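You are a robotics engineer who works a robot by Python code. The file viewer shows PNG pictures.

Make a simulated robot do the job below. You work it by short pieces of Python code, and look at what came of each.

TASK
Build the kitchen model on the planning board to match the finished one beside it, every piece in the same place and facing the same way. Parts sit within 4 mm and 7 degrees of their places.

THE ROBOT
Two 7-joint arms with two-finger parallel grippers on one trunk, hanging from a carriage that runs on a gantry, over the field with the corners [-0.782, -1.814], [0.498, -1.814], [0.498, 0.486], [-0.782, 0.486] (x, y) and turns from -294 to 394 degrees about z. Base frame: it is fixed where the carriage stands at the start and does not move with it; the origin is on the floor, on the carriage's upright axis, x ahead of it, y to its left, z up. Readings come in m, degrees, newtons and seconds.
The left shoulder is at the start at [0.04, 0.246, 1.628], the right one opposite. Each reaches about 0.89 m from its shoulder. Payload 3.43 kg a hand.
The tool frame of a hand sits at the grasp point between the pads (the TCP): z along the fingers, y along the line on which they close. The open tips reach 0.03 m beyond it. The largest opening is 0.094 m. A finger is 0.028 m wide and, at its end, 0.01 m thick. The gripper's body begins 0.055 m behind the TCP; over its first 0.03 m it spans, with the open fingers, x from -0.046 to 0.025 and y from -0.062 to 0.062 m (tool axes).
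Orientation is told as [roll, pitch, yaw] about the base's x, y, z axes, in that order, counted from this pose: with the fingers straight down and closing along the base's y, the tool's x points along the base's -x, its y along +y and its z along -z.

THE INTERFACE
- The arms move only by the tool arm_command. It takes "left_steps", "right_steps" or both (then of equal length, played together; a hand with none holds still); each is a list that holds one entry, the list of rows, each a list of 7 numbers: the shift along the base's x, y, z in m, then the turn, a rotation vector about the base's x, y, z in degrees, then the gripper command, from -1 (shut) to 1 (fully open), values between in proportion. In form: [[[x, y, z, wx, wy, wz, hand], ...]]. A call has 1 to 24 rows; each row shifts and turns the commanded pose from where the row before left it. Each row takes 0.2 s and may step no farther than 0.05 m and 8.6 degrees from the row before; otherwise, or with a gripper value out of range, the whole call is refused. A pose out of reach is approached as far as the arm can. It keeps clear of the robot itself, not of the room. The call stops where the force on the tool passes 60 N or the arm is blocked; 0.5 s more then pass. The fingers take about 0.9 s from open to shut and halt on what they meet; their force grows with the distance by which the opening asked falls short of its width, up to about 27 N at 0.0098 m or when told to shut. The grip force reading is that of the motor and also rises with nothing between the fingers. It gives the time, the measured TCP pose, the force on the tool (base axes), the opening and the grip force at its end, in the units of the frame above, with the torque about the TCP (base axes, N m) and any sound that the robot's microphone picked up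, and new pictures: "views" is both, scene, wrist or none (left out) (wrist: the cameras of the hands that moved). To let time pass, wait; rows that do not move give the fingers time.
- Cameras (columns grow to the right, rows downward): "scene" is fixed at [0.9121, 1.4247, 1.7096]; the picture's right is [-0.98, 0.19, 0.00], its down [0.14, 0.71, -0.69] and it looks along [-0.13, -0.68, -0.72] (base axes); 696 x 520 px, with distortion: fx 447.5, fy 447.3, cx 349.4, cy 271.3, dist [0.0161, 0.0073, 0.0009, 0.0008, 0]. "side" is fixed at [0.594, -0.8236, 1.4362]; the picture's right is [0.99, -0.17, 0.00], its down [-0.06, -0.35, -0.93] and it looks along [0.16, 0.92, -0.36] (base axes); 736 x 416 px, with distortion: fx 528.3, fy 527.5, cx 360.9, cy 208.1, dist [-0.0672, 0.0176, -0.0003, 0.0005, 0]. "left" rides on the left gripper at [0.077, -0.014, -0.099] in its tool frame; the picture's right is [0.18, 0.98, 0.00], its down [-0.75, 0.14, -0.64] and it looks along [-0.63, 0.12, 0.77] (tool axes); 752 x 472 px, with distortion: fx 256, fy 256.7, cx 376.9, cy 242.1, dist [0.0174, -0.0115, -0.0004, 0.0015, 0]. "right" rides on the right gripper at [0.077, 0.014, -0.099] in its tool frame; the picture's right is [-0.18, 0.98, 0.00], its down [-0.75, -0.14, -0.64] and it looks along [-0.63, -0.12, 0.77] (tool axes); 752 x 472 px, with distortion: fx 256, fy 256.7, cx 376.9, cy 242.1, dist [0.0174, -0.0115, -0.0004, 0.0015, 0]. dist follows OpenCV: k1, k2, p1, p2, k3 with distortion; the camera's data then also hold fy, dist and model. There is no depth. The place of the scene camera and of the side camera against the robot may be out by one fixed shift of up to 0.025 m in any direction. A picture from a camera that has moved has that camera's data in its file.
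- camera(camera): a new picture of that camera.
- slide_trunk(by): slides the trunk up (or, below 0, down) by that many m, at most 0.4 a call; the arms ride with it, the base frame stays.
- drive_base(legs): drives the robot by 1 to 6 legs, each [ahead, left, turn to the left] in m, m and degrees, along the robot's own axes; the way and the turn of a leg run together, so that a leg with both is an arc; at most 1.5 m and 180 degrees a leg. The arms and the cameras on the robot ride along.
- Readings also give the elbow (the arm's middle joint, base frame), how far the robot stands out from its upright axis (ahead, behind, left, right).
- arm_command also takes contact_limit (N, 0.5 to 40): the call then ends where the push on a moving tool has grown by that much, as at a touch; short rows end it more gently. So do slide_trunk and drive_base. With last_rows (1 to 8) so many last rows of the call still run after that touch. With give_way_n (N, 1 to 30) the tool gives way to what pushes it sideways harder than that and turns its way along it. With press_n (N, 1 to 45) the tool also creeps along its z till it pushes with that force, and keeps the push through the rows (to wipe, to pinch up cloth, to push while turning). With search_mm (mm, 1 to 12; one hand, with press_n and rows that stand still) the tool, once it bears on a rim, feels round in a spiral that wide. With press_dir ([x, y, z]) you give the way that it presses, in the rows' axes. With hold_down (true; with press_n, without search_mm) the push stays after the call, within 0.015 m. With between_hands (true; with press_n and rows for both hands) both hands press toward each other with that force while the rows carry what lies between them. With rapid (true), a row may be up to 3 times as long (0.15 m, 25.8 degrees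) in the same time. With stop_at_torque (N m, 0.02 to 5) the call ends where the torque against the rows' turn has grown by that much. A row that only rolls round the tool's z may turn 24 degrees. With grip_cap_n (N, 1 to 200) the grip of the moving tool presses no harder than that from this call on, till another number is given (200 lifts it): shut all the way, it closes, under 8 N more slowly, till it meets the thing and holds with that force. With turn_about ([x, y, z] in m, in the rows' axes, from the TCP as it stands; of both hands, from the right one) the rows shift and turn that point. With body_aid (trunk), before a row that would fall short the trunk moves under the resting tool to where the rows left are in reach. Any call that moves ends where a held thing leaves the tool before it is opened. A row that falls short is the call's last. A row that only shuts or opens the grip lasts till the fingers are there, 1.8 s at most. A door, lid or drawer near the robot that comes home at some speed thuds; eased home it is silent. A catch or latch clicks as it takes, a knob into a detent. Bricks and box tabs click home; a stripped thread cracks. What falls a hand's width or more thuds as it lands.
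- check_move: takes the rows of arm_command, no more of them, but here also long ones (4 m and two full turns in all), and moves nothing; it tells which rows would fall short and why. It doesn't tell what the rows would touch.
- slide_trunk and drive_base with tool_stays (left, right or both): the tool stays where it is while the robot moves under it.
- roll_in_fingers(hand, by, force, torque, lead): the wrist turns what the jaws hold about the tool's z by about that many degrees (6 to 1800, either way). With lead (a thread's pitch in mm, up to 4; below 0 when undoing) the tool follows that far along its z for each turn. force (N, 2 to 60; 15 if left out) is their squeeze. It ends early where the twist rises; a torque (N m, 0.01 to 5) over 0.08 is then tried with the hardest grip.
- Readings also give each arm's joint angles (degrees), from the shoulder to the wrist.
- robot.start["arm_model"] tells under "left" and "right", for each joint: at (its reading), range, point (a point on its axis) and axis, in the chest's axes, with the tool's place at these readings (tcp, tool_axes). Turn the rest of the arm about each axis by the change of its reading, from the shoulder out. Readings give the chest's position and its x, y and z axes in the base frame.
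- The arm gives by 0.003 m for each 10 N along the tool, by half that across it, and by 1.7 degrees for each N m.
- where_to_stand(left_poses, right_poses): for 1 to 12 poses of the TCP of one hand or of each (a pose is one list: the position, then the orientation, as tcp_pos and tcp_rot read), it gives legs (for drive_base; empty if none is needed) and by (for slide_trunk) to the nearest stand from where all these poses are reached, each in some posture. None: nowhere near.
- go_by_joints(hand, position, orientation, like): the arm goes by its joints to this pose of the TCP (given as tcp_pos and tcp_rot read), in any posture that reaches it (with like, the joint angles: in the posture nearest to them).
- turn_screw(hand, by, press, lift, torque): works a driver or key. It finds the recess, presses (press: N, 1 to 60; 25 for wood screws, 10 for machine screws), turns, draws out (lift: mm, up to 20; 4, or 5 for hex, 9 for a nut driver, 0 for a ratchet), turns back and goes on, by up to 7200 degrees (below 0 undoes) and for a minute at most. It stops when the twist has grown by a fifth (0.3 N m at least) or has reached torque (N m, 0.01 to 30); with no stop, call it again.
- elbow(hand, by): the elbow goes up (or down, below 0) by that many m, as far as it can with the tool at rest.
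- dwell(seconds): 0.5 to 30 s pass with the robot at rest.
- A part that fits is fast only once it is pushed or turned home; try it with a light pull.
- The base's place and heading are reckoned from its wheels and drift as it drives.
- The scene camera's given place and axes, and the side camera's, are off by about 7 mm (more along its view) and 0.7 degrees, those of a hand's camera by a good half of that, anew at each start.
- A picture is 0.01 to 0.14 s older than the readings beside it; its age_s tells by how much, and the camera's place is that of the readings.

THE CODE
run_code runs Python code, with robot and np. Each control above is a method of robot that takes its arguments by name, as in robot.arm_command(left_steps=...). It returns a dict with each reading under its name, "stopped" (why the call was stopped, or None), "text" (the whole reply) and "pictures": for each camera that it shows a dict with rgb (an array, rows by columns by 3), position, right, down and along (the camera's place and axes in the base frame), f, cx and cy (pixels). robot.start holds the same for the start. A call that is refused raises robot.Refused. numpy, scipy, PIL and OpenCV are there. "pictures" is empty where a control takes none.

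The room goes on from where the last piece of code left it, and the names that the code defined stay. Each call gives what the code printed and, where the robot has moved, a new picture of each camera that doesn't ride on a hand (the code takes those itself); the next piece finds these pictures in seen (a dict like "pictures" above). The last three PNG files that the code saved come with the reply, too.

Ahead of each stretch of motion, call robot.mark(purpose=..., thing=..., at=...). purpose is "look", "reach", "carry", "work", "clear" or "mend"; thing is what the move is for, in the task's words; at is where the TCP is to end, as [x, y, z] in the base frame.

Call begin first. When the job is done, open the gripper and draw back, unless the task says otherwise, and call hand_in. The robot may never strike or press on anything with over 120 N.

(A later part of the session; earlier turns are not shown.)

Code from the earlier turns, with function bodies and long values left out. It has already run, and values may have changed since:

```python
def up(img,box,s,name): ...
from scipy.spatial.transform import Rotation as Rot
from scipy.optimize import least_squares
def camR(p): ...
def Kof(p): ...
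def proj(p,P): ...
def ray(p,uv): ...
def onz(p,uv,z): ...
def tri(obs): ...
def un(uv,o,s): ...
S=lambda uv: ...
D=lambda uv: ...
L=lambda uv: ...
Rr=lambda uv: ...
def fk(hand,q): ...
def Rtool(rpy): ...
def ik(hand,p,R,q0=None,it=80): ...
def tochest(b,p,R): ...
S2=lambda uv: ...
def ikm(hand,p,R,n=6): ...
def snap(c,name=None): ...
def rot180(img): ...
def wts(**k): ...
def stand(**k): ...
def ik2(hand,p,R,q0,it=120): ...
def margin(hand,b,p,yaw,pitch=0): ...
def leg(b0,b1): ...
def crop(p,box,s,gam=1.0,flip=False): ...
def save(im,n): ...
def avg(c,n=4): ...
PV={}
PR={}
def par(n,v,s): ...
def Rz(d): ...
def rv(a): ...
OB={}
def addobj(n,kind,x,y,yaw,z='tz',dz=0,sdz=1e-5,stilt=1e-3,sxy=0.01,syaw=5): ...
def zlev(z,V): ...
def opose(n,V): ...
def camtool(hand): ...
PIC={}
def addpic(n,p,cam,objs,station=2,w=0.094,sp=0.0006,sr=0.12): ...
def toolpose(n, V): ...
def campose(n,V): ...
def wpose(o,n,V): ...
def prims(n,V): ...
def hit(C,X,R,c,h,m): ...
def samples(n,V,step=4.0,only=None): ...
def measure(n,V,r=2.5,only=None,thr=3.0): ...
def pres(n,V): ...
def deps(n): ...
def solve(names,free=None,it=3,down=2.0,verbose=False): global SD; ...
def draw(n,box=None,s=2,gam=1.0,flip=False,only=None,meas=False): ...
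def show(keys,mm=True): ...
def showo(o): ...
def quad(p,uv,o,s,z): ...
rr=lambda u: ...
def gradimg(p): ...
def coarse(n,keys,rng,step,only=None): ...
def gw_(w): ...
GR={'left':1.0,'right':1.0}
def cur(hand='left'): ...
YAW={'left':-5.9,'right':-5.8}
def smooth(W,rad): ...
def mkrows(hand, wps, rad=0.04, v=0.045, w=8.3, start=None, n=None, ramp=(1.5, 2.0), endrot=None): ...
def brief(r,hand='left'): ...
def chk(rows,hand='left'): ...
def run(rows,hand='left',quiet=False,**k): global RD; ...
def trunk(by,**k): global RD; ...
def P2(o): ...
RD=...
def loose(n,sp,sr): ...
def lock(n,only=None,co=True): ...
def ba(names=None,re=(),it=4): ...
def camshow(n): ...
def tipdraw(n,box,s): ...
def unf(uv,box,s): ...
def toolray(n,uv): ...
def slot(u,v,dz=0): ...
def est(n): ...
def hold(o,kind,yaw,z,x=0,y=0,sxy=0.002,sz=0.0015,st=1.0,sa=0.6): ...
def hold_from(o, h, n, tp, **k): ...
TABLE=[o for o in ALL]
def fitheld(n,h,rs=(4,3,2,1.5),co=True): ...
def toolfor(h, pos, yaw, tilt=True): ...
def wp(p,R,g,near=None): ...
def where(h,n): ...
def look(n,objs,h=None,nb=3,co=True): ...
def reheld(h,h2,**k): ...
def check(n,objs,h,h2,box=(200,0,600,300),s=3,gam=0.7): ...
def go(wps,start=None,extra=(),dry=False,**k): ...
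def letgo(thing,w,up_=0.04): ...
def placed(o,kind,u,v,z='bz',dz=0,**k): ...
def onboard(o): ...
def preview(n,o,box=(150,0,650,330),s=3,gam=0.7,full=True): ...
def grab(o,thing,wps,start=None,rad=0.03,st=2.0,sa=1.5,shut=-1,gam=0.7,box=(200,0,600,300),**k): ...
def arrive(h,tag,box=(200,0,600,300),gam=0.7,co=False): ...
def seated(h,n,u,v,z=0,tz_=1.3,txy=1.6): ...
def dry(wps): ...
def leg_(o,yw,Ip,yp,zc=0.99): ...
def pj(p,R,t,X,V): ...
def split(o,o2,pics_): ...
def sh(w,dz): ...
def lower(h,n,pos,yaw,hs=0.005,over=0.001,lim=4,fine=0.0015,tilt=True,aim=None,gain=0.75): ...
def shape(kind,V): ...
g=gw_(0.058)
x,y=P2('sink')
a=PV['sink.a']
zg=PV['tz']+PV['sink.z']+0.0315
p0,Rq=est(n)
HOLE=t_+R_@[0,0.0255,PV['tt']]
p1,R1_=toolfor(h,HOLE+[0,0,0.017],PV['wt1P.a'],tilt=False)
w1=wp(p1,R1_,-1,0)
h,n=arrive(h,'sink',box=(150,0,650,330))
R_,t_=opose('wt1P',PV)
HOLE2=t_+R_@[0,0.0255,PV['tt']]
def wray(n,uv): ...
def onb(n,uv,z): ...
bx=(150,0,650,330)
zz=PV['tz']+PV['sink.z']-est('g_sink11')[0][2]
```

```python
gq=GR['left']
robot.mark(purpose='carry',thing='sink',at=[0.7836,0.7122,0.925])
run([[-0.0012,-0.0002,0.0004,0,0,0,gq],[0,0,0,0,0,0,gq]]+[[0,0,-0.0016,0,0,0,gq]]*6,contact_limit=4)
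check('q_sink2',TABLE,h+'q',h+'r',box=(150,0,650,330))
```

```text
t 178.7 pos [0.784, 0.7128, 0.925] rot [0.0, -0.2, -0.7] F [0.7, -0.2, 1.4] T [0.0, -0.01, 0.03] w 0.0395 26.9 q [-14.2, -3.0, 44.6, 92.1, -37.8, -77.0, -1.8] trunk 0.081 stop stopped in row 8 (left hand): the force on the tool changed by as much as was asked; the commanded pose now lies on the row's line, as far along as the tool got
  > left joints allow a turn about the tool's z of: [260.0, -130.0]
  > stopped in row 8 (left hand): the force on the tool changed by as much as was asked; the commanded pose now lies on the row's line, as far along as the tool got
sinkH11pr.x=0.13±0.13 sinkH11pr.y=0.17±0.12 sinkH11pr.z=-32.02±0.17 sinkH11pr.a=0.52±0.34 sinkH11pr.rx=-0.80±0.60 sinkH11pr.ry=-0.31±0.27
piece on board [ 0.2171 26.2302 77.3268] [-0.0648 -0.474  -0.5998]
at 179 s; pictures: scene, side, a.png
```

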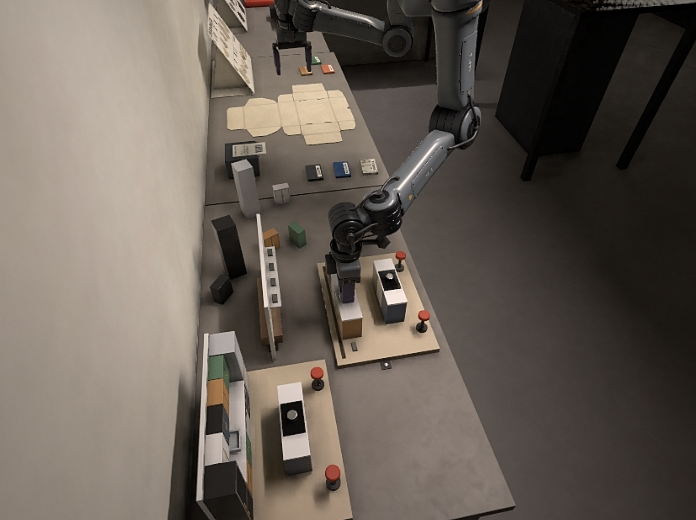

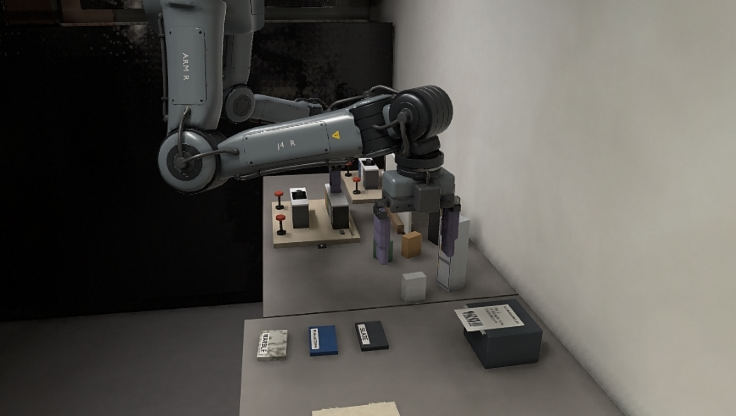

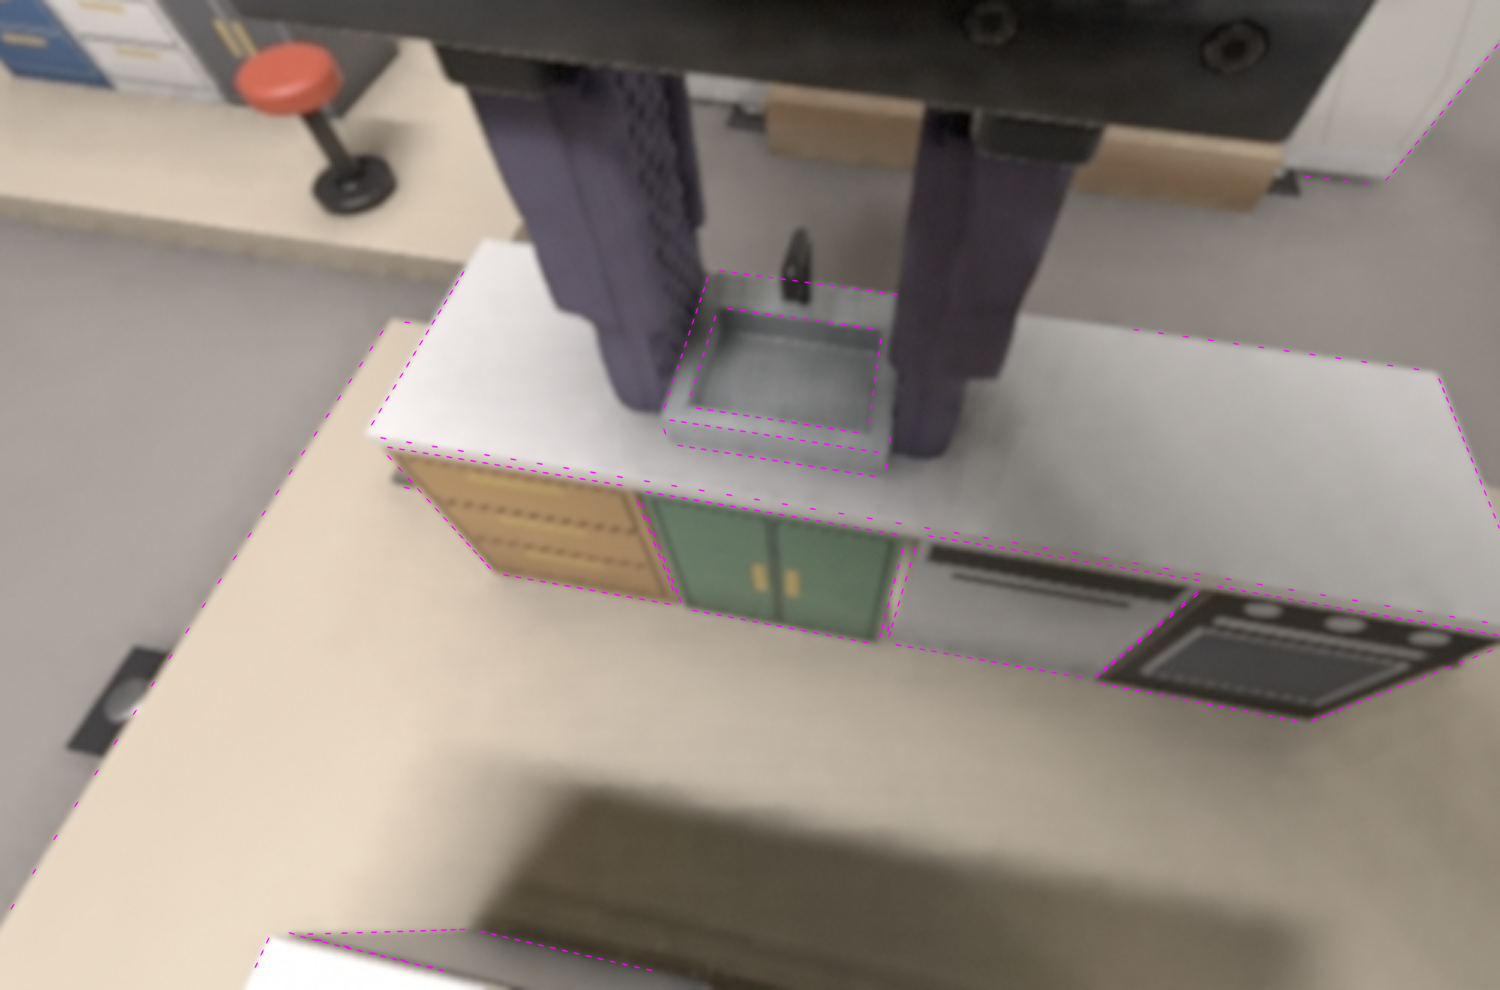

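```python
pq,Rq=est('q_sink2')
letgo('sink',0.056,0.035); placed('sinkP','sink',0.0004,0.026,z='wz',dz=0.0003,sdz=0.001,stilt=0.3)
Rw,tw=opose('wall',PV); top=tw+Rw@[0,0,PV['wh']]; Rh=Rot.from_matrix(Rw@Rz(90)); print(top)
g=gw_(0.036); pg=top+Rw@[0,0,0.011]; pp=top+Rw@[0,0,0.05]
robot.mark(purpose='reach',thing='wall',at=list(pg))
go([[pq[0]+0.03,pq[1]-0.01,1.0,35,gw_(0.05)],[0.88,0.68,1.062,70,gw_(0.04)],wp(pp,Rh,g,90)],start=(pq+[0,0,0.035],Rq),rad=0.05)
look('a_wall',TABLE); ba(re=['a_wall'],it=3); showo('wall'); show(['wh','wt','wl','fz','fd','fl','fsx','fsd','fsw','fsh']); save(draw('a_wall',(0,0,752,330),2,flip=True,gam=0.9),'c.png')
```

```text
[0.967  0.6565 1.0046]
t 183.2 pos [0.9652, 0.6568, 1.054] rot [-2.3, 0.0, 90.4] F [0.2, 0.2, -0.1] T [0.02, 0.01, 0.01] w 0.037 0.1 q [4.5, 1.6, 24.2, 95.1, 2.5, -97.7, 69.4] trunk 0.081 stop None
  > left joints allow a turn about the tool's z of: [300.0, -160.0]
wall.x=973.42±0.19 wall.y=656.27±0.16 wall.z=4.80±0.20 wall.a=-0.08±0.03 wall.rx=-0.09±0.03 wall.ry=-1.87±0.04
wh=199.32±0.37 wt=7.94±0.07 wl=306.10±0.21 fz=132.56±0.23 fd=27.46±0.08 fl=200.55±0.22 fsx=-16.76±0.07 fsd=13.82±0.09 fsw=23.69±0.08 fsh=3.48±0.03
at 183 s; pictures: scene, side, c.png
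```

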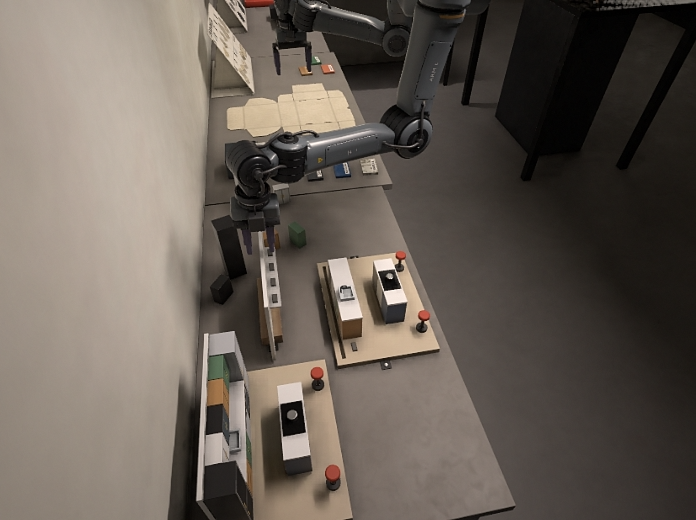

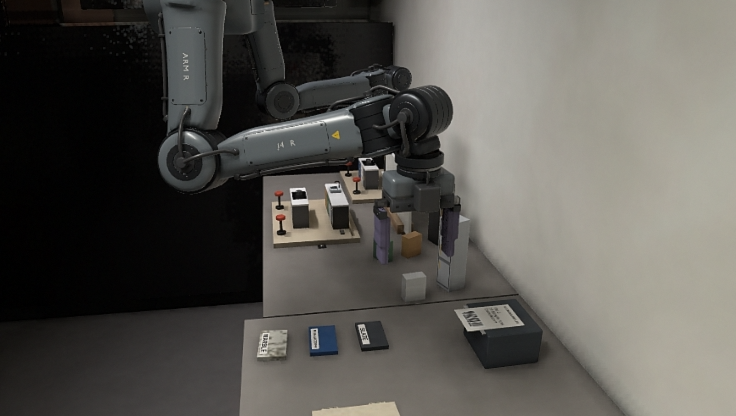

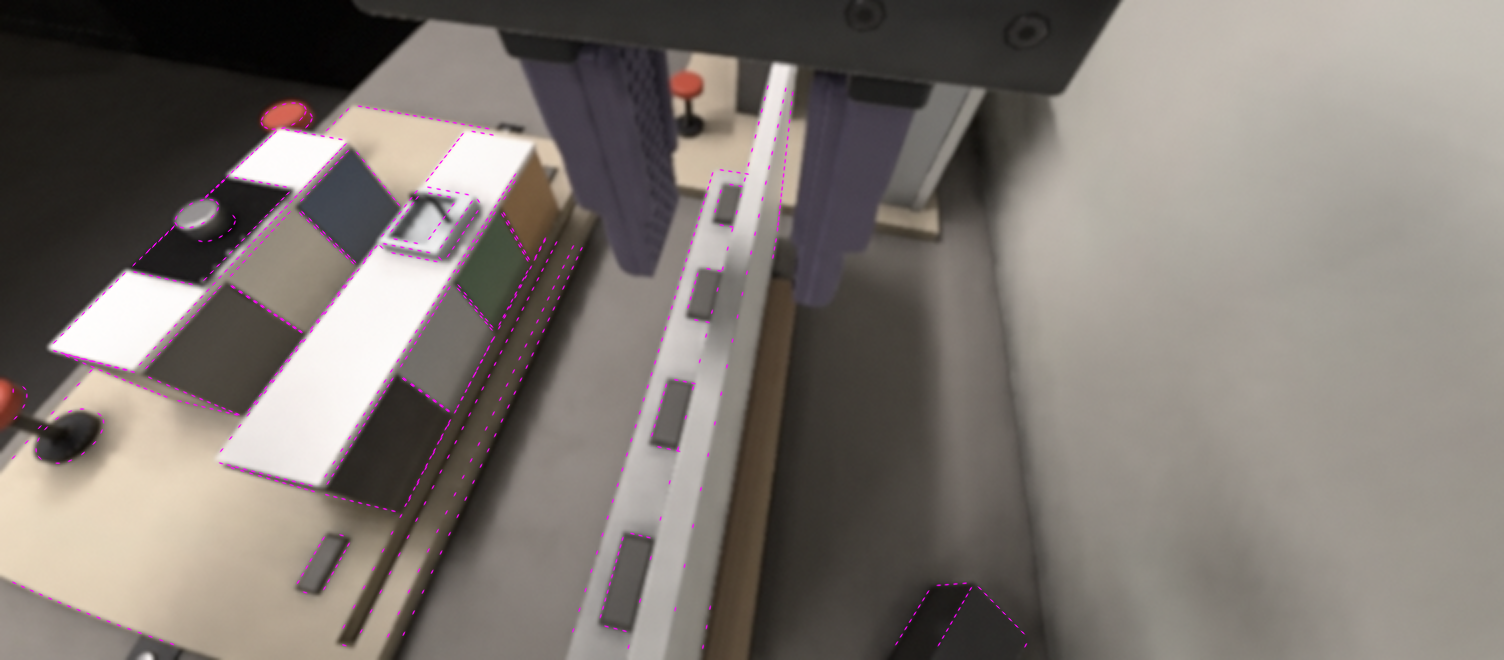

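```python
import inspect
print(TABLE)
print(list(OB.keys()))
print(cur())
```

```text
['board', 'fr', 'pa', 'ww', 'gw', 'bw', 'ow', 'wall', 'stand', 'ovP', 'dwP', 'gbP', 'odP', 'dgP', 'wdP', 'blP', 'wt1P', 'wt2P', 'hobP', 'st2P', 'st1P', 'sinkP']
['board', 'wd', 'dg', 'od', 'dw', 'ov', 'bl', 'gb', 'fr', 'pa', 'ww', 'gw', 'bw', 'ow', 'wall', 'stand', 'wt1', 'wt2', 'hob', 'sink', 'st1', 'st2', 'ovH', 'ovH2', 'ovH3', 'ovP', 'dwH1', 'dwH1p', 'dwH1pq', 'ovTp_dw', 'ovTq_dw', 'dwP', 'gbH2', 'gbH2p', 'gbH2pq', 'gbP', 'odH3', 'odH3p', 'odH3pq', 'odP', 'dgH4', 'dgH4p', 'ovP0', 'dgH4pq', 'dgP', 'wdH5', 'wdH5p', 'wdH5pq', 'wdP', 'blH6', 'blH6p', 'blH6pq', 'blP', 'wt1H7', 'wt1H7p', 'wt1H7pq', 'wt1H7pr', 'wt1P', 'wt2H8', 'wt2H8p', 'wt2H8pq', 'wt2P', 'hobH9', 'hobH9p', 'hobH9pq', 'hobP', 'st2H', 'st2Hp', 'st2Hpq', 'st2P', 'st1H10', 'st1H10p', 'st1H10pq', 'ref', 'st1P', 'sinkH11', 'sinkH11p', 'sinkH11pq', 'sinkH11pr', 'sinkP']
(array([0.9652, 0.6568, 1.054 ]), Rotation.from_matrix(array([[-0.007 , -0.9992, -0.0401],
                            [ 1.    , -0.007 , -0.0003],
                            [-0.    , -0.0401,  0.9992]])))
at 183 s; pictures: none, as the robot has not moved
```

```python
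im=draw('a_wall',box=(0,0,752,472),s=2,flip=True,gam=0.8)
print(type(im))
try:
    save(im,'a.png')
except Exception as e: print(e)
r=robot.camera(camera='scene'); from PIL import Image
Image.fromarray(r['pictures']['scene']['rgb']).resize((1392,1040),Image.LANCZOS).save('b.png')
r=robot.camera(camera='side')
Image.fromarray(r['pictures']['side']['rgb']).resize((1472,832),Image.LANCZOS).save('c.png')
print(top,pg,Rh.as_euler('xyz',degrees=True),g,GR,YAW)
showo('wall'); showo('stand')
print({k:round(v,4) for k,v in PV.items() if '.' not in k})
print(OB['wall'])
```

```text
<class 'numpy.ndarray'>
[0.967  0.6565 1.0046] [0.9667 0.6565 1.0156] [-1.8365  0.0586 89.9556] -0.23404255319148937 {'left': -0.234043, 'right': 1.0} {'left': np.float64(90.4), 'right': -85.0}
wall.x=973.42±0.19 wall.y=656.27±0.16 wall.z=4.80±0.20 wall.a=-0.08±0.03 wall.rx=-0.09±0.03 wall.ry=-1.87±0.04
stand.x=970.00 stand.y=674.30 stand.a=0.00
{'tz': np.float64(0.8007), 'bt': np.float64(0.0159), 'H': np.float64(0.0714), 'D': np.float64(0.0478), 'W': np.float64(0.0499), 'rx': np.float64(0.0), 'rd': np.float64(0.0279), 'rw': np.float64(0.0341), 'HT': np.float64(0.1773), 'DT': np.float64(0.0481), 'WT': np.float64(0.0488), 'HC': np.float64(0.0594), 'DC': np.float64(0.027), 'WC': np.float64(0.0493), 'bx0': np.float64(-0.2001), 'bx1': np.float64(0.0467), 'bw': np.float64(0.3404), 'slx': np.float64(0.0289), 'sld': np.float64(0.009), 'sll': np.float64(0.3081), 'pitch': np.float64(0.0511), 'sh': np.float64(0.0035), 'sd': np.float64(0.012), 'sw': np.float64(0.0239), 'ix': np.float64(-0.1151), 'iy': np.float64(0.0001), 'p1x': np.float64(-0.1755), 'p1y': np.float64(-0.1053), 'p2x': np.float64(-0.1753), 'p2y': np.float64(0.1052), 'ph': np.float64(0.0047), 'pr': np.float64(0.0037), 'wh': np.float64(0.1993), 'wt':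 np.float64(0.0079), 'wl': np.float64(0.3061), 'fd': np.float64(0.0275), 'fz': np.float64(0.1326), 'ft': np.float64(0.0034), 'fl': np.float64(0.2005), 'fsx': np.float64(-0.0168), 'fsh': np.float64(0.0035), 'fsd': np.float64(0.0138), 'fsw': np.float64(0.0237), 'tt': np.float64(0.0053), 'td': np.float64(0.0494), 'td2': np.float64(0.0493), 'tl1': np.float64(0.2028), 'tl2': np.float64(0.1519), 'h1x': np.float64(-0.0), 'h1y': np.float64(0.0254), 'h2x': np.float64(-0.0002), 'h2y': np.float64(0.0), 'hd': np.float64(0.0256), 'hw': np.float64(0.0319), 'kt': np.float64(0.0094), 'kd': np.float64(0.0341), 'kw': np.float64(0.04), 'kx': np.float64(-0.003), 'khd': np.float64(0.022), 'khw': np.float64(0.0322), 'ot': np.float64(0.0019), 'od': np.float64(0.0424), 'ow': np.float64(0.0657), 'opx': np.float64(0.0001), 'opy': np.float64(-0.0002), 'oph': np.float64(0.013), 'opr': np.float64(0.0094), 'uh': np.float64(0.0538), 'ut': np.float64(0.0074), 'ur': np.float64(0.0137), 'ub': np.float64(0.0058), 'ubr': np.float64(0.0137), 'r_sx': np.float64(0.0), 'r_sy': np.float64(0.0255), 'r_sz': np.float64(0.0), 'r_cx': np.float64(0.011), 'r_cz': np.float64(0.118), 'r_wz': np.float64(0.184), 'r_wx': np.float64(0.029), 'r_tz': np.float64(0.0)}
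{'kind': 'wall', 'z': 'tz', 'held': False}
at 183 s; pictures: a.png, b.png, c.png
```

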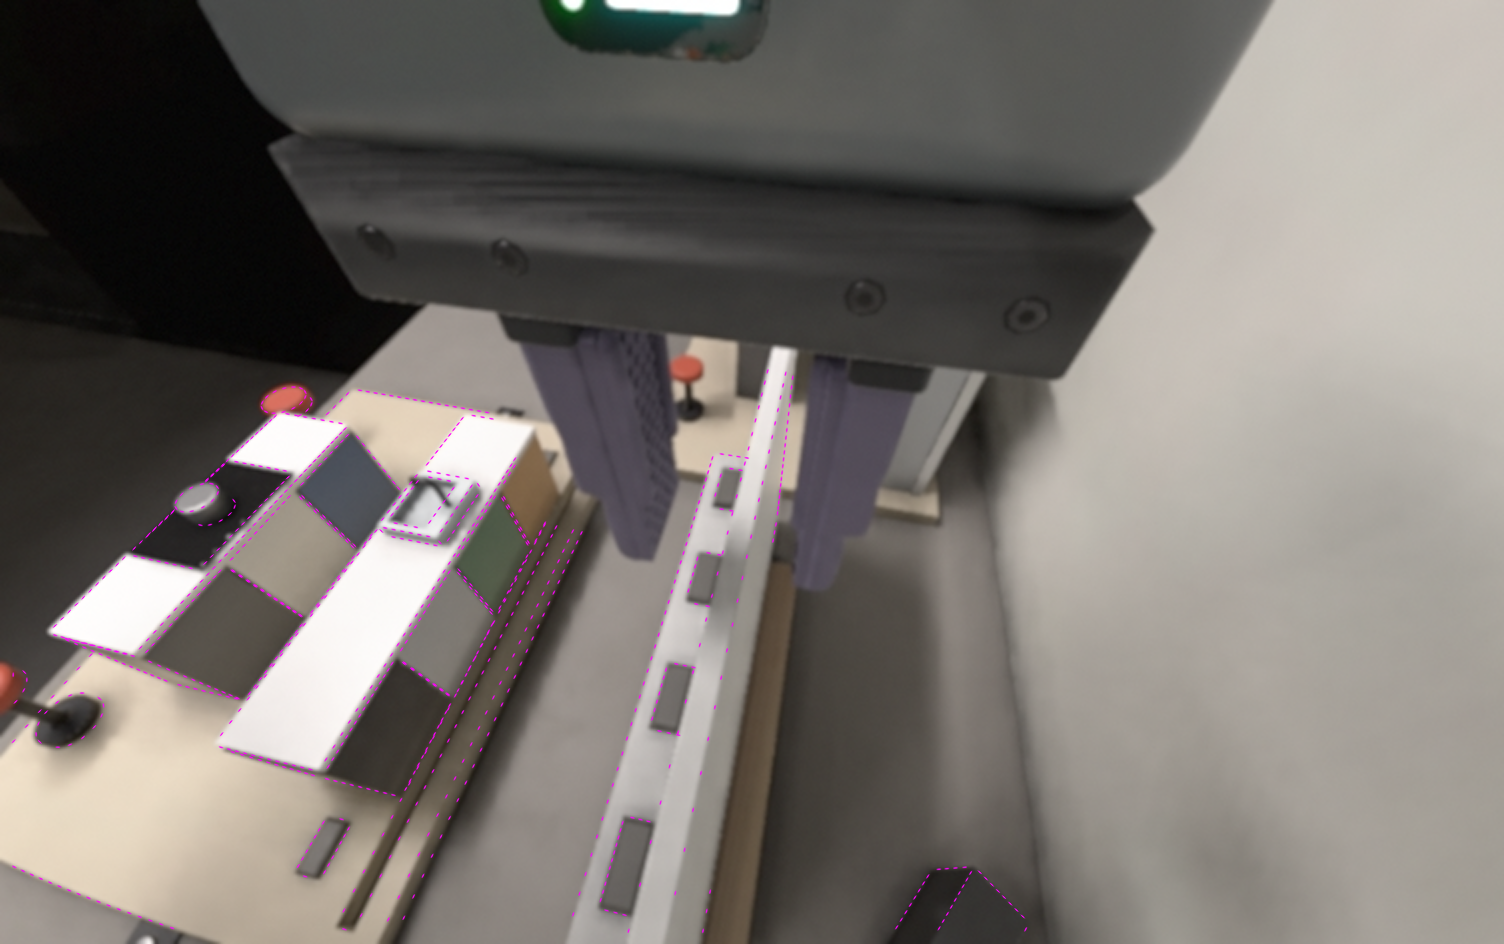

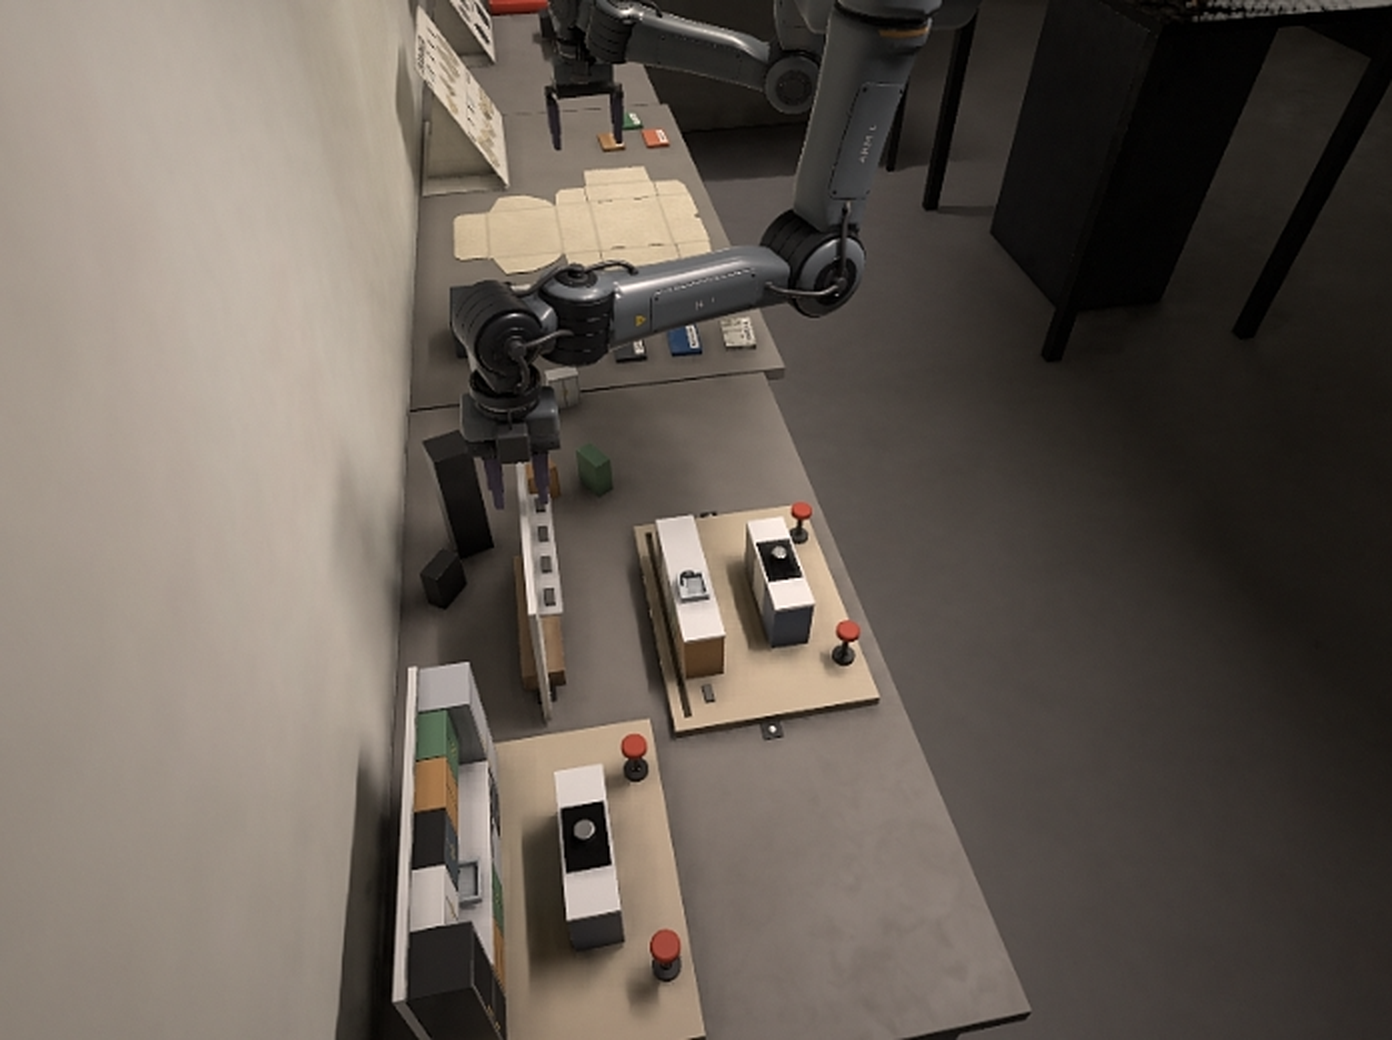

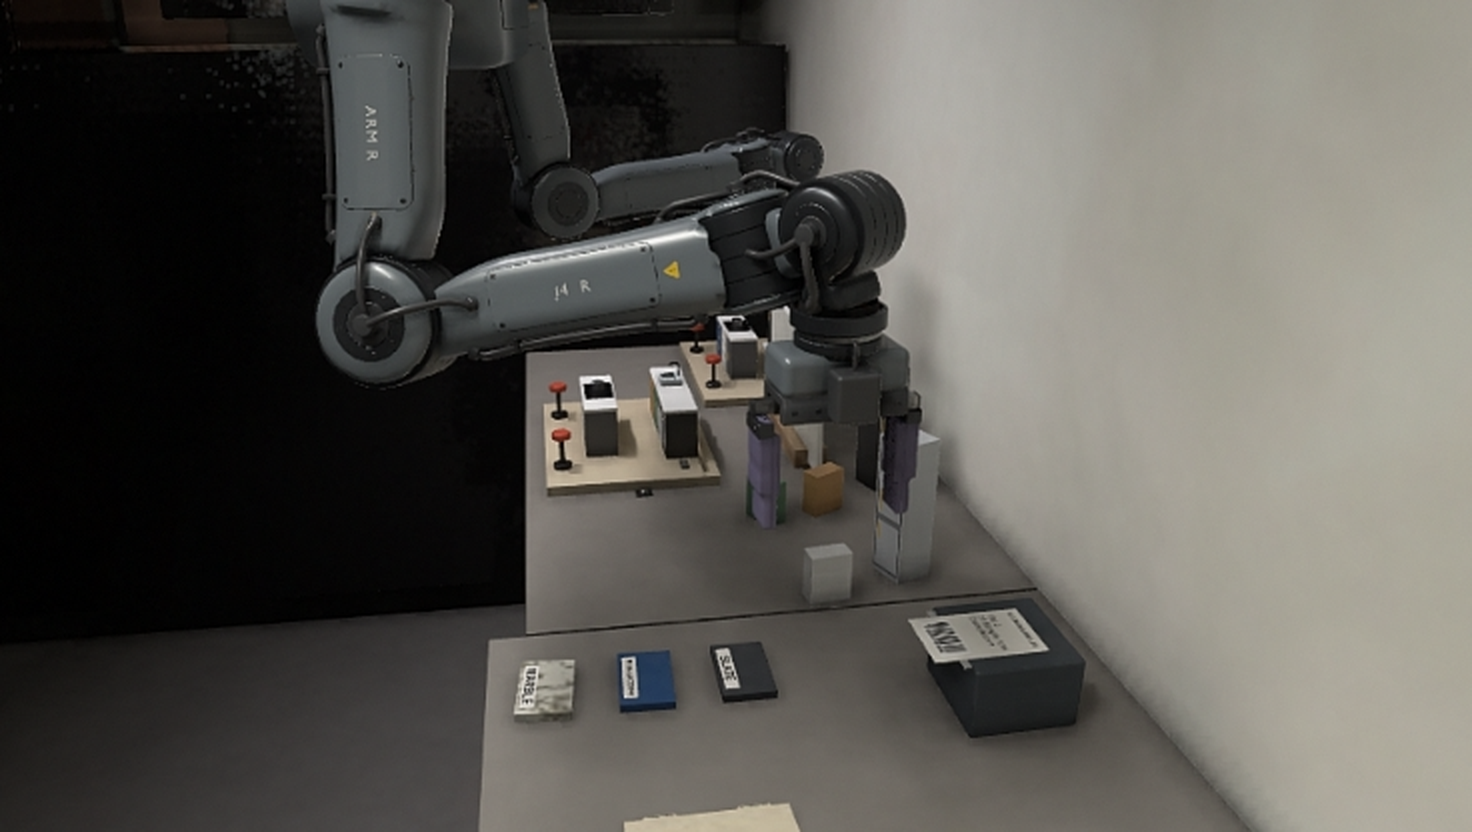

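```python
print(est('a_wall')[0])
h,n=grab('wall','wall',[wp(pg,Rh,g,90)],start=est('a_wall'),box=(0,0,752,472))
print(h,n)
```

```text
[0.9654 0.6566 1.0531]
t 184.9 pos [0.9665, 0.6561, 1.0155] rot [-1.8, 0.2, 89.8] F [0.0, -0.1, -0.3] T [-0.1, -0.06, 0.03] w 0.0076 26.6 q [4.8, 1.5, 24.3, 88.9, 2.7, -92.2, 68.8] trunk 0.081 stop None
  > left joints allow a turn about the tool's z of: [310.0, -170.0]
wallH12.x=-0.09±1.30 wallH12.y=-0.90±0.26 wallH12.z=-209.51±0.55 wallH12.a=-90.53±0.16 wallH12.rx=-0.23±0.06 wallH12.ry=0.10±0.57
wallH12 g_wall12
at 185 s; pictures: scene, side
```

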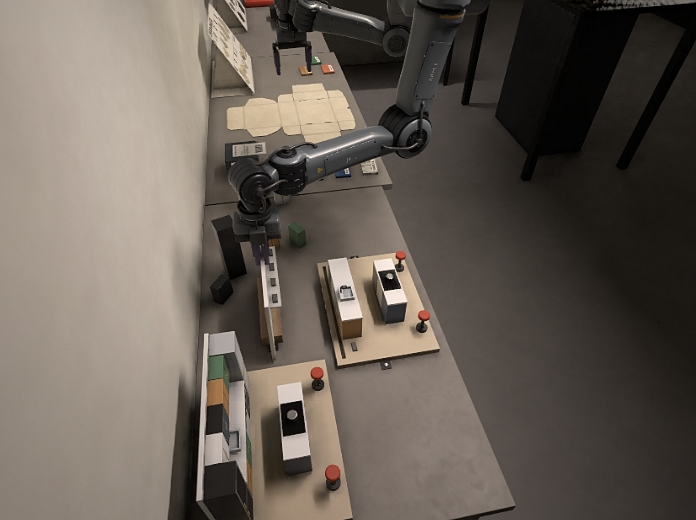

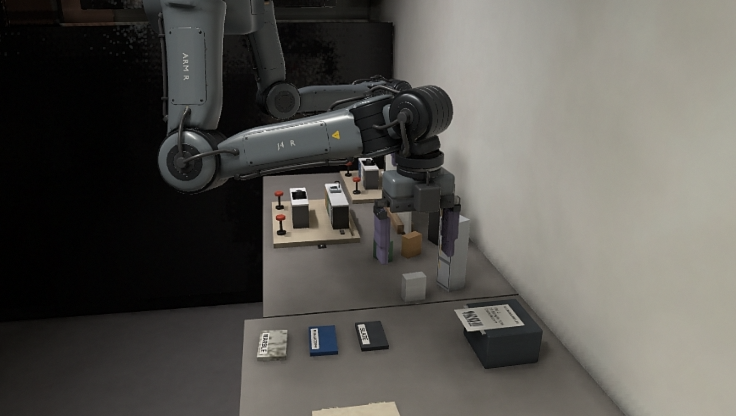

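```python
save(draw(n,box=(100,100,600,472),s=3,flip=True,gam=0.7),'a.png')
print(est(n)[0],est(n)[1].as_euler('xyz',degrees=True))
for z in (-0.0175,0.004,0.03):
    p1,R1=toolfor(h,slot(0.029,0,z),0); print(z,p1,R1.as_euler('xyz',degrees=True))
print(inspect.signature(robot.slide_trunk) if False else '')
import dis
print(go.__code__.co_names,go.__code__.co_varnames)
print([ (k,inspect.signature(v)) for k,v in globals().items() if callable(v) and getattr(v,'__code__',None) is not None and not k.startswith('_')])
```

```text
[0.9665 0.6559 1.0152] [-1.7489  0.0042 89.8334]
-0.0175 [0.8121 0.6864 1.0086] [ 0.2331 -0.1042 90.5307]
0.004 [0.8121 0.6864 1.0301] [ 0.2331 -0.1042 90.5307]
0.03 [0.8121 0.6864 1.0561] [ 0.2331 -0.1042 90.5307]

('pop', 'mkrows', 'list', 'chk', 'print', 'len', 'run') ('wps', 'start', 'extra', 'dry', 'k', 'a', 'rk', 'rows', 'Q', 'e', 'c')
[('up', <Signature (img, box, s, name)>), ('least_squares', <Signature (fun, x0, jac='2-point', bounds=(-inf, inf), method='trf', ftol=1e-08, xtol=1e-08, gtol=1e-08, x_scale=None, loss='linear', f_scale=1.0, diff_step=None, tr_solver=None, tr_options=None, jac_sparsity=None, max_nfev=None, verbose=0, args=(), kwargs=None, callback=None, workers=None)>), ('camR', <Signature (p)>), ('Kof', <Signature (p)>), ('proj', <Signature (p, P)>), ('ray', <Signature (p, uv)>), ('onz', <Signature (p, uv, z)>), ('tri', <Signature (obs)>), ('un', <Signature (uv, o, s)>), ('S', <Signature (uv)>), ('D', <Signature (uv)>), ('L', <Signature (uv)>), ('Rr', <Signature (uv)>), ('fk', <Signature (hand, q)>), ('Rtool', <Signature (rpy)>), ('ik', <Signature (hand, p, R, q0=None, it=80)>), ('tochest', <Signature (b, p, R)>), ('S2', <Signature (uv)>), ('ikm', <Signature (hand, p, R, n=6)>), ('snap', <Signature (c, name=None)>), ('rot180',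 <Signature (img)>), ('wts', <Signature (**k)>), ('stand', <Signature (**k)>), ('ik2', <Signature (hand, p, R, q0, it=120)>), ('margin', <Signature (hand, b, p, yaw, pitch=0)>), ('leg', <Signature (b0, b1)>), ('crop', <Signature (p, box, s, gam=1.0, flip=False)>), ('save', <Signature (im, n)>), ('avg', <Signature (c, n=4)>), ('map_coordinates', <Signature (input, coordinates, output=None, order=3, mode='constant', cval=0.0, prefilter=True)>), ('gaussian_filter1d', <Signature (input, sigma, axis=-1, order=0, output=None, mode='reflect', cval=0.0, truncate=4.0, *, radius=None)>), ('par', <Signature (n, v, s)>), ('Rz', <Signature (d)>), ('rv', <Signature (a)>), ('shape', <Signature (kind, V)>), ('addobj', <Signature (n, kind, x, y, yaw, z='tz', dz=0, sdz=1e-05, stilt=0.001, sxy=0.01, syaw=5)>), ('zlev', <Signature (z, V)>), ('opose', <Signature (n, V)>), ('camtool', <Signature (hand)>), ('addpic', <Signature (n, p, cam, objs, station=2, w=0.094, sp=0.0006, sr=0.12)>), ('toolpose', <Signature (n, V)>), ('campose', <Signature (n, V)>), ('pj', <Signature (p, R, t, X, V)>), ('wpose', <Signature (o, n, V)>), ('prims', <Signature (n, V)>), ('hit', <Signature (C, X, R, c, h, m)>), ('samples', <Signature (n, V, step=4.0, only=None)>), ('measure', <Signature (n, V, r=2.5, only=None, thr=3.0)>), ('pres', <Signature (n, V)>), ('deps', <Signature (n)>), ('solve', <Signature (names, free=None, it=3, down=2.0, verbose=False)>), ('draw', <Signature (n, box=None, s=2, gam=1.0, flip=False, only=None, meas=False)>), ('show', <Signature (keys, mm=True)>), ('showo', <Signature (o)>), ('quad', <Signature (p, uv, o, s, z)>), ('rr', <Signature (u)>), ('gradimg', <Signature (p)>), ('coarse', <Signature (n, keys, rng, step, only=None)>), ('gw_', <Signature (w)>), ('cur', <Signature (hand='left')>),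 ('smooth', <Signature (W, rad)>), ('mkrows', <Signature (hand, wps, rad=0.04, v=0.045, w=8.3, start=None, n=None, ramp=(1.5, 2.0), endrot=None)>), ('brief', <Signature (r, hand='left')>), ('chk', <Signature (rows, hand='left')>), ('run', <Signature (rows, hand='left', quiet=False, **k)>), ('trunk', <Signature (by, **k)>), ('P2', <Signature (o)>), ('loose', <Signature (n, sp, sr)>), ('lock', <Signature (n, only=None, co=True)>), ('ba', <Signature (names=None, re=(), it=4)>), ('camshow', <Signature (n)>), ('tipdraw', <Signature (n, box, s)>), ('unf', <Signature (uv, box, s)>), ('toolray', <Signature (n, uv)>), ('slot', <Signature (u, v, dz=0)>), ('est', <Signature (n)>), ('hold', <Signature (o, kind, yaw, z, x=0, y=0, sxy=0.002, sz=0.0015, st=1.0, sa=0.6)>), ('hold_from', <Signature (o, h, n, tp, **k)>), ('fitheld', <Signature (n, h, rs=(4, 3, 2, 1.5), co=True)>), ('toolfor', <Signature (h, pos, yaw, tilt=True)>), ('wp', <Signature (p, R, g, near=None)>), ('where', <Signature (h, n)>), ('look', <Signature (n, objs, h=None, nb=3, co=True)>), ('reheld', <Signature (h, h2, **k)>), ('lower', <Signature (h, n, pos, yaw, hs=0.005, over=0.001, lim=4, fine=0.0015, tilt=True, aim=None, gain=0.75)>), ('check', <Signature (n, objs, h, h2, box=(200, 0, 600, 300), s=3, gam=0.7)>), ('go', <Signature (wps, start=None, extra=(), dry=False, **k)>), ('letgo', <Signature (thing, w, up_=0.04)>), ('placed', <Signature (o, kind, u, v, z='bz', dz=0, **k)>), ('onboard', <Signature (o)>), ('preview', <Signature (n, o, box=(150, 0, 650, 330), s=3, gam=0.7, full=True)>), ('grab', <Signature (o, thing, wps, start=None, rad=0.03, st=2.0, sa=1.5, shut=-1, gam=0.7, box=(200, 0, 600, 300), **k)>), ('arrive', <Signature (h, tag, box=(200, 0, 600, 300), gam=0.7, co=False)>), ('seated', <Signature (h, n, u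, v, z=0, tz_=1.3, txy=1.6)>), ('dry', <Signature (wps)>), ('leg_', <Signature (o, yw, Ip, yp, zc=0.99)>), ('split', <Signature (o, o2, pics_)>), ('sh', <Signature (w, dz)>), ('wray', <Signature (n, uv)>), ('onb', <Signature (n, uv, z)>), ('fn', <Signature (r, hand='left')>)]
at 185 s; pictures: a.png
```

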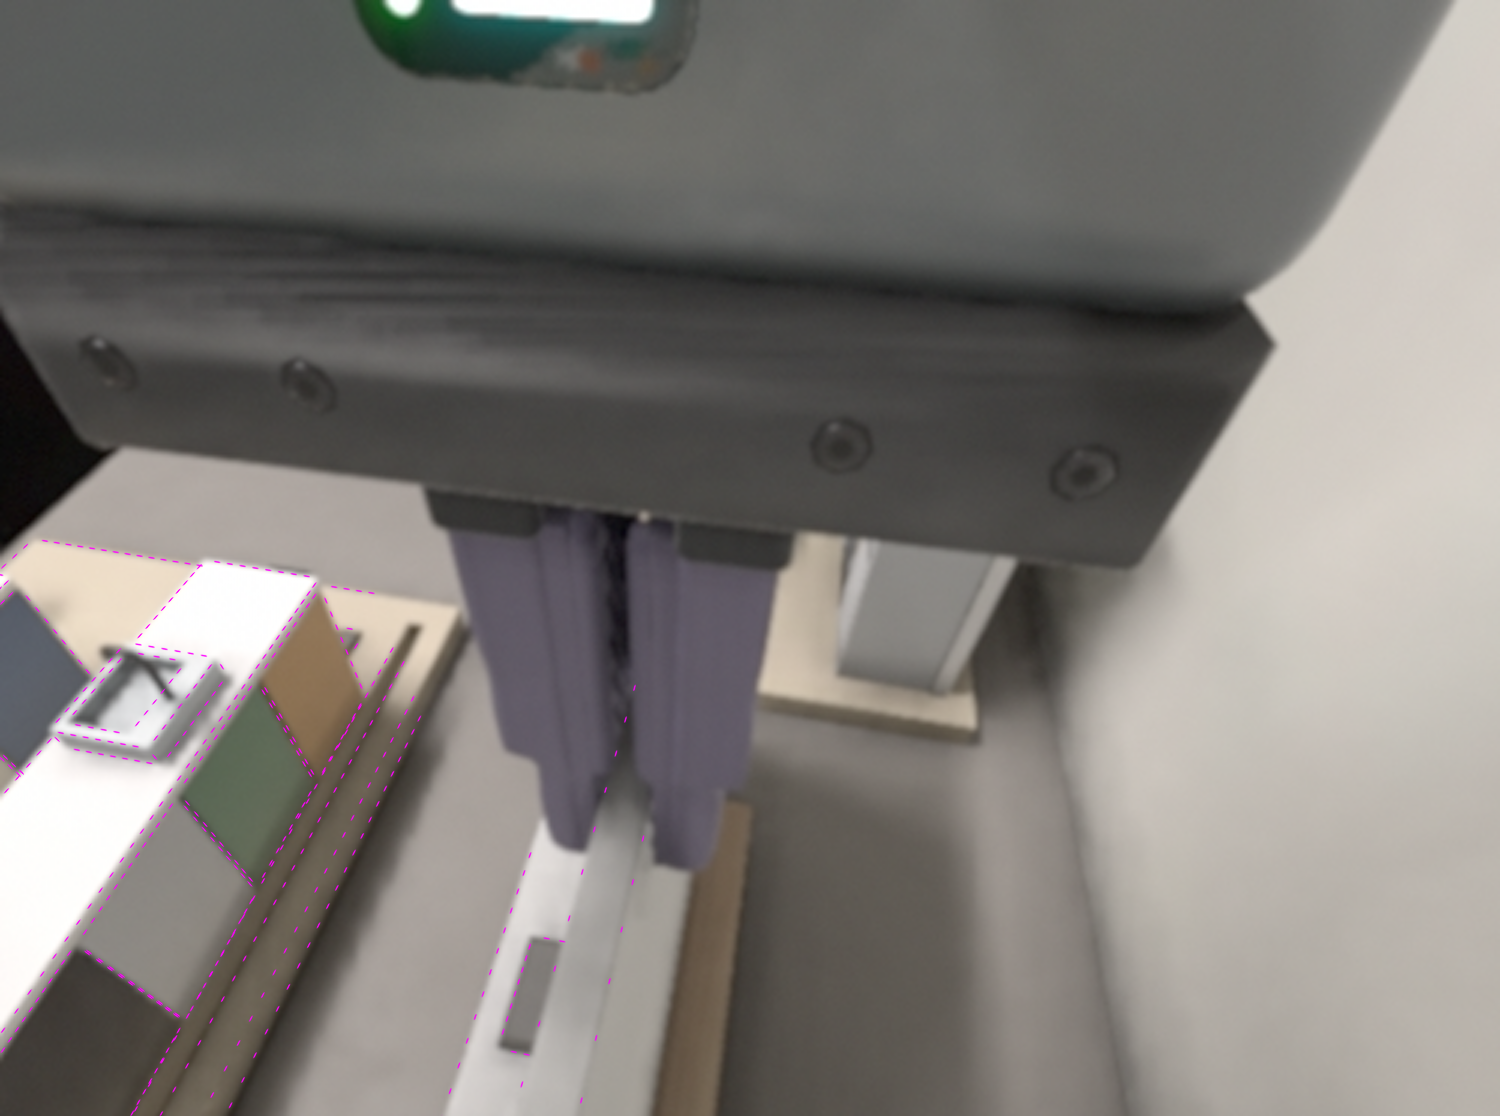

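```python
p0,R0=est(n); ax=R0.apply([0,0,1]); print(ax)
pA,RA=toolfor(h,slot(0.029+0.005,0,0.006),0)
robot.mark(purpose='carry',thing='wall',at=[float(x) for x in toolfor(h,slot(0.029,0,-0.017),0)[0]])
w=[wp(p0+ax*0.058,R0,-1,90),wp(pA+[0.012,0,0.036],RA,-1,90),wp(pA,RA,-1,90)]
print(np.round(w,4))
r=go(w,start=(p0,R0),rad=0.018,v=0.03)
TABLE.remove('wall')
h,n=arrive(h,'wall',box=(0,0,752,472))
```

```text
[-0.0305  0.0002  0.9995]
[[ 0.9647  0.6559  1.0731 89.8334 -1.      0.0042 -1.7489]
 [ 0.8291  0.6864  1.0681 90.5307 -1.     -0.1042  0.2331]
 [ 0.8171  0.6864  1.0321 90.5307 -1.     -0.1042  0.2331]]
t 187.4 pos [0.8167, 0.6866, 1.0342] rot [0.2, 0.0, 90.6] F [-0.5, -0.2, -3.2] T [0.02, 0.0, -0.01] w 0.0077 26.8 q [-11.6, -9.3, 37.8, 111.7, -1.5, -97.0, 59.1] trunk 0.081 stop None
  > left joints allow a turn about the tool's z of: [80.0, -160.0]
Traceback (most recent call last):
  File "code70", line 7, in <module>
    TABLE.remove('wall')
    ~~~~~~~~~~~~^^^^^^^^
ValueError: list.remove(x): x not in list
at 187 s; pictures: scene, side
```

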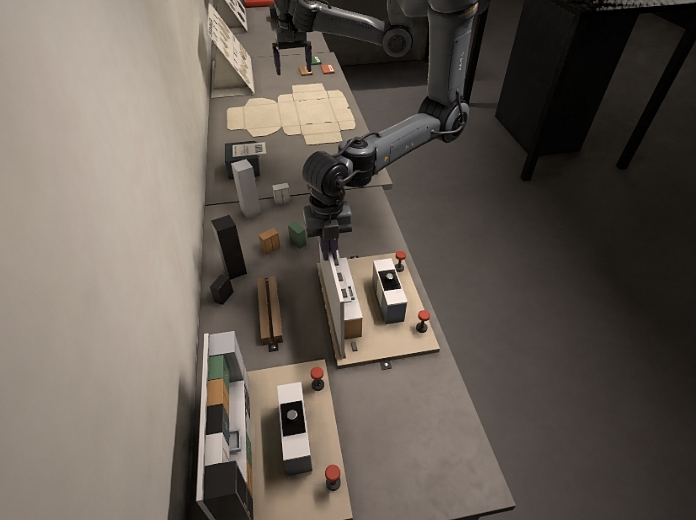

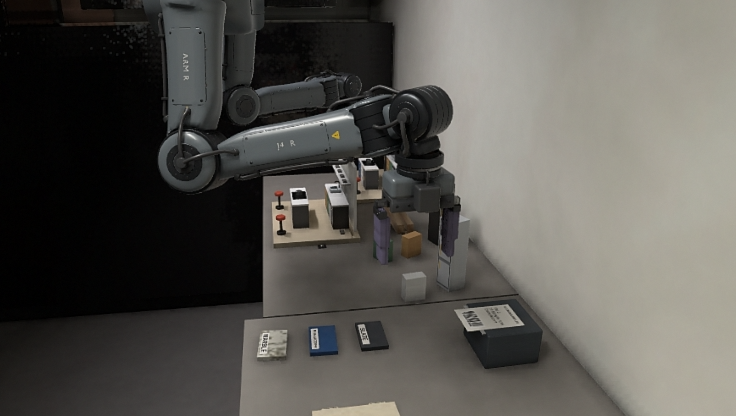

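```python
h,n=arrive(h,'wall',box=(0,0,752,472))
save(draw(n,box=(0,0,752,472),s=2,flip=True,gam=0.8),'a.png')
sc=avg('scene',4); sd=avg('side',4)
save(crop(sc,(300,230,400,380),8,gam=0.8),'b.png'); save(crop(sd,(300,150,390,260),10,gam=0.8),'c.png')
```

```text
Traceback (most recent call last):
  File "code71", line 1, in <module>
    h,n=arrive(h,'wall',box=(0,0,752,472))
        ~~~~~~^^^^^^^^^^^^^^^^^^^^^^^^^^^^
ValueError: matmul: Input operand 1 does not have enough dimensions (has 0, gufunc core with signature (n?,k),(k,m?)->(n?,m?) requires 1)
at 187 s; pictures: none, as the robot has not moved
```

```python
import types
for k,v in list(globals().items()):
    if isinstance(v,types.FunctionType) and v.__code__.co_filename.startswith('code'):
        def names(c):
            s=set(c.co_names)
            for x in c.co_consts:
                if isinstance(x,types.CodeType): s|=names(x)
            return s
        bad=names(v.__code__)&{'R0','p0','ax','w','r','pA','RA','im','fn','f','z','p1','R1','sc','sd','h','n','g'}
        if bad: print(k,bad)
import dis
dis.dis(Rtool)
print(RD)
print([k for k in PIC][-4:])
```

```text
Rtool {'R0'}
 15           RESUME                   0
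              LOAD_GLOBAL              0 (Rot)
              LOAD_ATTR                3 (from_euler + NULL|self)
              LOAD_CONST               1 ('xyz')
              LOAD_FAST                0 (rpy)
              LOAD_CONST               2 (True)
              LOAD_CONST               3 (('degrees',))
              CALL_KW                  3
              LOAD_ATTR                5 (as_matrix + NULL|self)
              CALL                     0
              LOAD_GLOBAL              6 (R0)
              BINARY_OP                4 (@)
              RETURN_VALUE
{'stopped': None, 'text': "t: 187.4\nleft_tcp_pos: [0.8167, 0.6866, 1.0342]\nleft_tcp_rot: [0.2, 0.0, 90.6]\nleft_ft_force: [-0.5, -0.2, -3.2]\nleft_ft_torque: [0.02, 0.0, -0.01]\nleft_grip_width: 0.0077\nleft_grip_force: 26.8\nleft_joint angles: [-11.6, -9.3, 37.8, 111.7, -1.5, -97.0, 59.1]\nleft_elbow: [0.5134, 0.4923, 1.2102]\nright_tcp_pos: [0.7994, -0.1488, 1.1098]\nright_tcp_rot: [0.2, 0.1, -85.0]\nright_ft_force: [-0.5, -0.5, -0.2]\nright_ft_torque: [0.0, -0.03, 0.0]\nright_grip_width: 0.094\nright_grip_force: 0.0\nright_joint angles: [-9.3, 10.1, 11.5, 115.3, 33.9, -111.3, 37.2]\nright_elbow: [0.4794, -0.0272, 1.2144]\nleft joints allow a turn about the tool's z of: [80.0, -160.0]\ntrunk travel left (down, up): [-0.7, 0.081]\nrobot x, y, heading: [0.4915, 0.2816, -5.8]\nstands out: [0.412, 0.094, 0.49, 0.452]\nchest position: [0.4952, 0.2825, 1.5467]\nchest axes: [[0.9948, -0.1021, -0.0001], [0.1021, 0.9948, -0.0001], [0.0001, 0.0001, 1.0]]\nstops so far: 2", 't': 187.4, 'left_tcp_pos': [0.8167, 0.6866, 1.0342], 'left_tcp_rot': [0.2, 0.0, 90.6], 'left_ft_force': [-0.5, -0.2, -3.2], 'left_ft_torque': [0.02, 0.0, -0.01], 'left_grip_width': 0.0077, 'left_grip_force': 26.8, 'left_joint angles': [-11.6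, -9.3, 37.8, 111.7, -1.5, -97.0, 59.1], 'left_elbow': [0.5134, 0.4923, 1.2102], 'right_tcp_pos': [0.7994, -0.1488, 1.1098], 'right_tcp_rot': [0.2, 0.1, -85.0], 'right_ft_force': [-0.5, -0.5, -0.2], 'right_ft_torque': [0.0, -0.03, 0.0], 'right_grip_width': 0.094, 'right_grip_force': 0.0, 'right_joint angles': [-9.3, 10.1, 11.5, 115.3, 33.9, -111.3, 37.2], 'right_elbow': [0.4794, -0.0272, 1.2144], "left joints allow a turn about the tool's z of": [80.0, -160.0], 'trunk travel left (down, up)': [-0.7, 0.081], 'robot x, y, heading': [0.4915, 0.2816, -5.8], 'stands out': [0.412, 0.094, 0.49, 0.452], 'chest position': [0.4952, 0.2825, 1.5467], 'chest axes': [[0.9948, -0.1021, -0.0001], [0.1021, 0.9948, -0.0001], [0.0001, 0.0001, 1.0]], 'stops so far': 2, 'pictures': {}}
['q_sink2', 'a_wall', 'g_wall12', 'p_wall']
at 187 s; pictures: none, as the robot has not moved
```

```python
R0=np.diag([-1.,1,-1])
PIC.pop('p_wall',None); print(h,[k for k in OB][-3:])
h,n=arrive(h,'wall',box=(0,0,752,472))
save(draw(n,box=(0,0,752,472),s=2,flip=True,gam=0.8),'a.png')
sc=avg('scene',4); sd=avg('side',4)
save(crop(sc,(300,230,400,380),8,gam=0.8),'b.png'); save(crop(sd,(300,150,390,260),10,gam=0.8),'c.png')
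```

```text
wallH12 ['sinkP', 'wallH12', 'wallH12p']
wallH12p.x=-2.54±1.14 wallH12p.y=-0.37±0.11 wallH12p.z=-209.61±0.45 wallH12p.a=-90.07±0.11 wallH12p.rx=-0.10±0.04 wallH12p.ry=1.21±0.49
piece on board [33.61   -1.7874  7.3815] [ 0.3884  0.1509 -0.7719]
at 187 s; pictures: a.png, b.png, c.png
```

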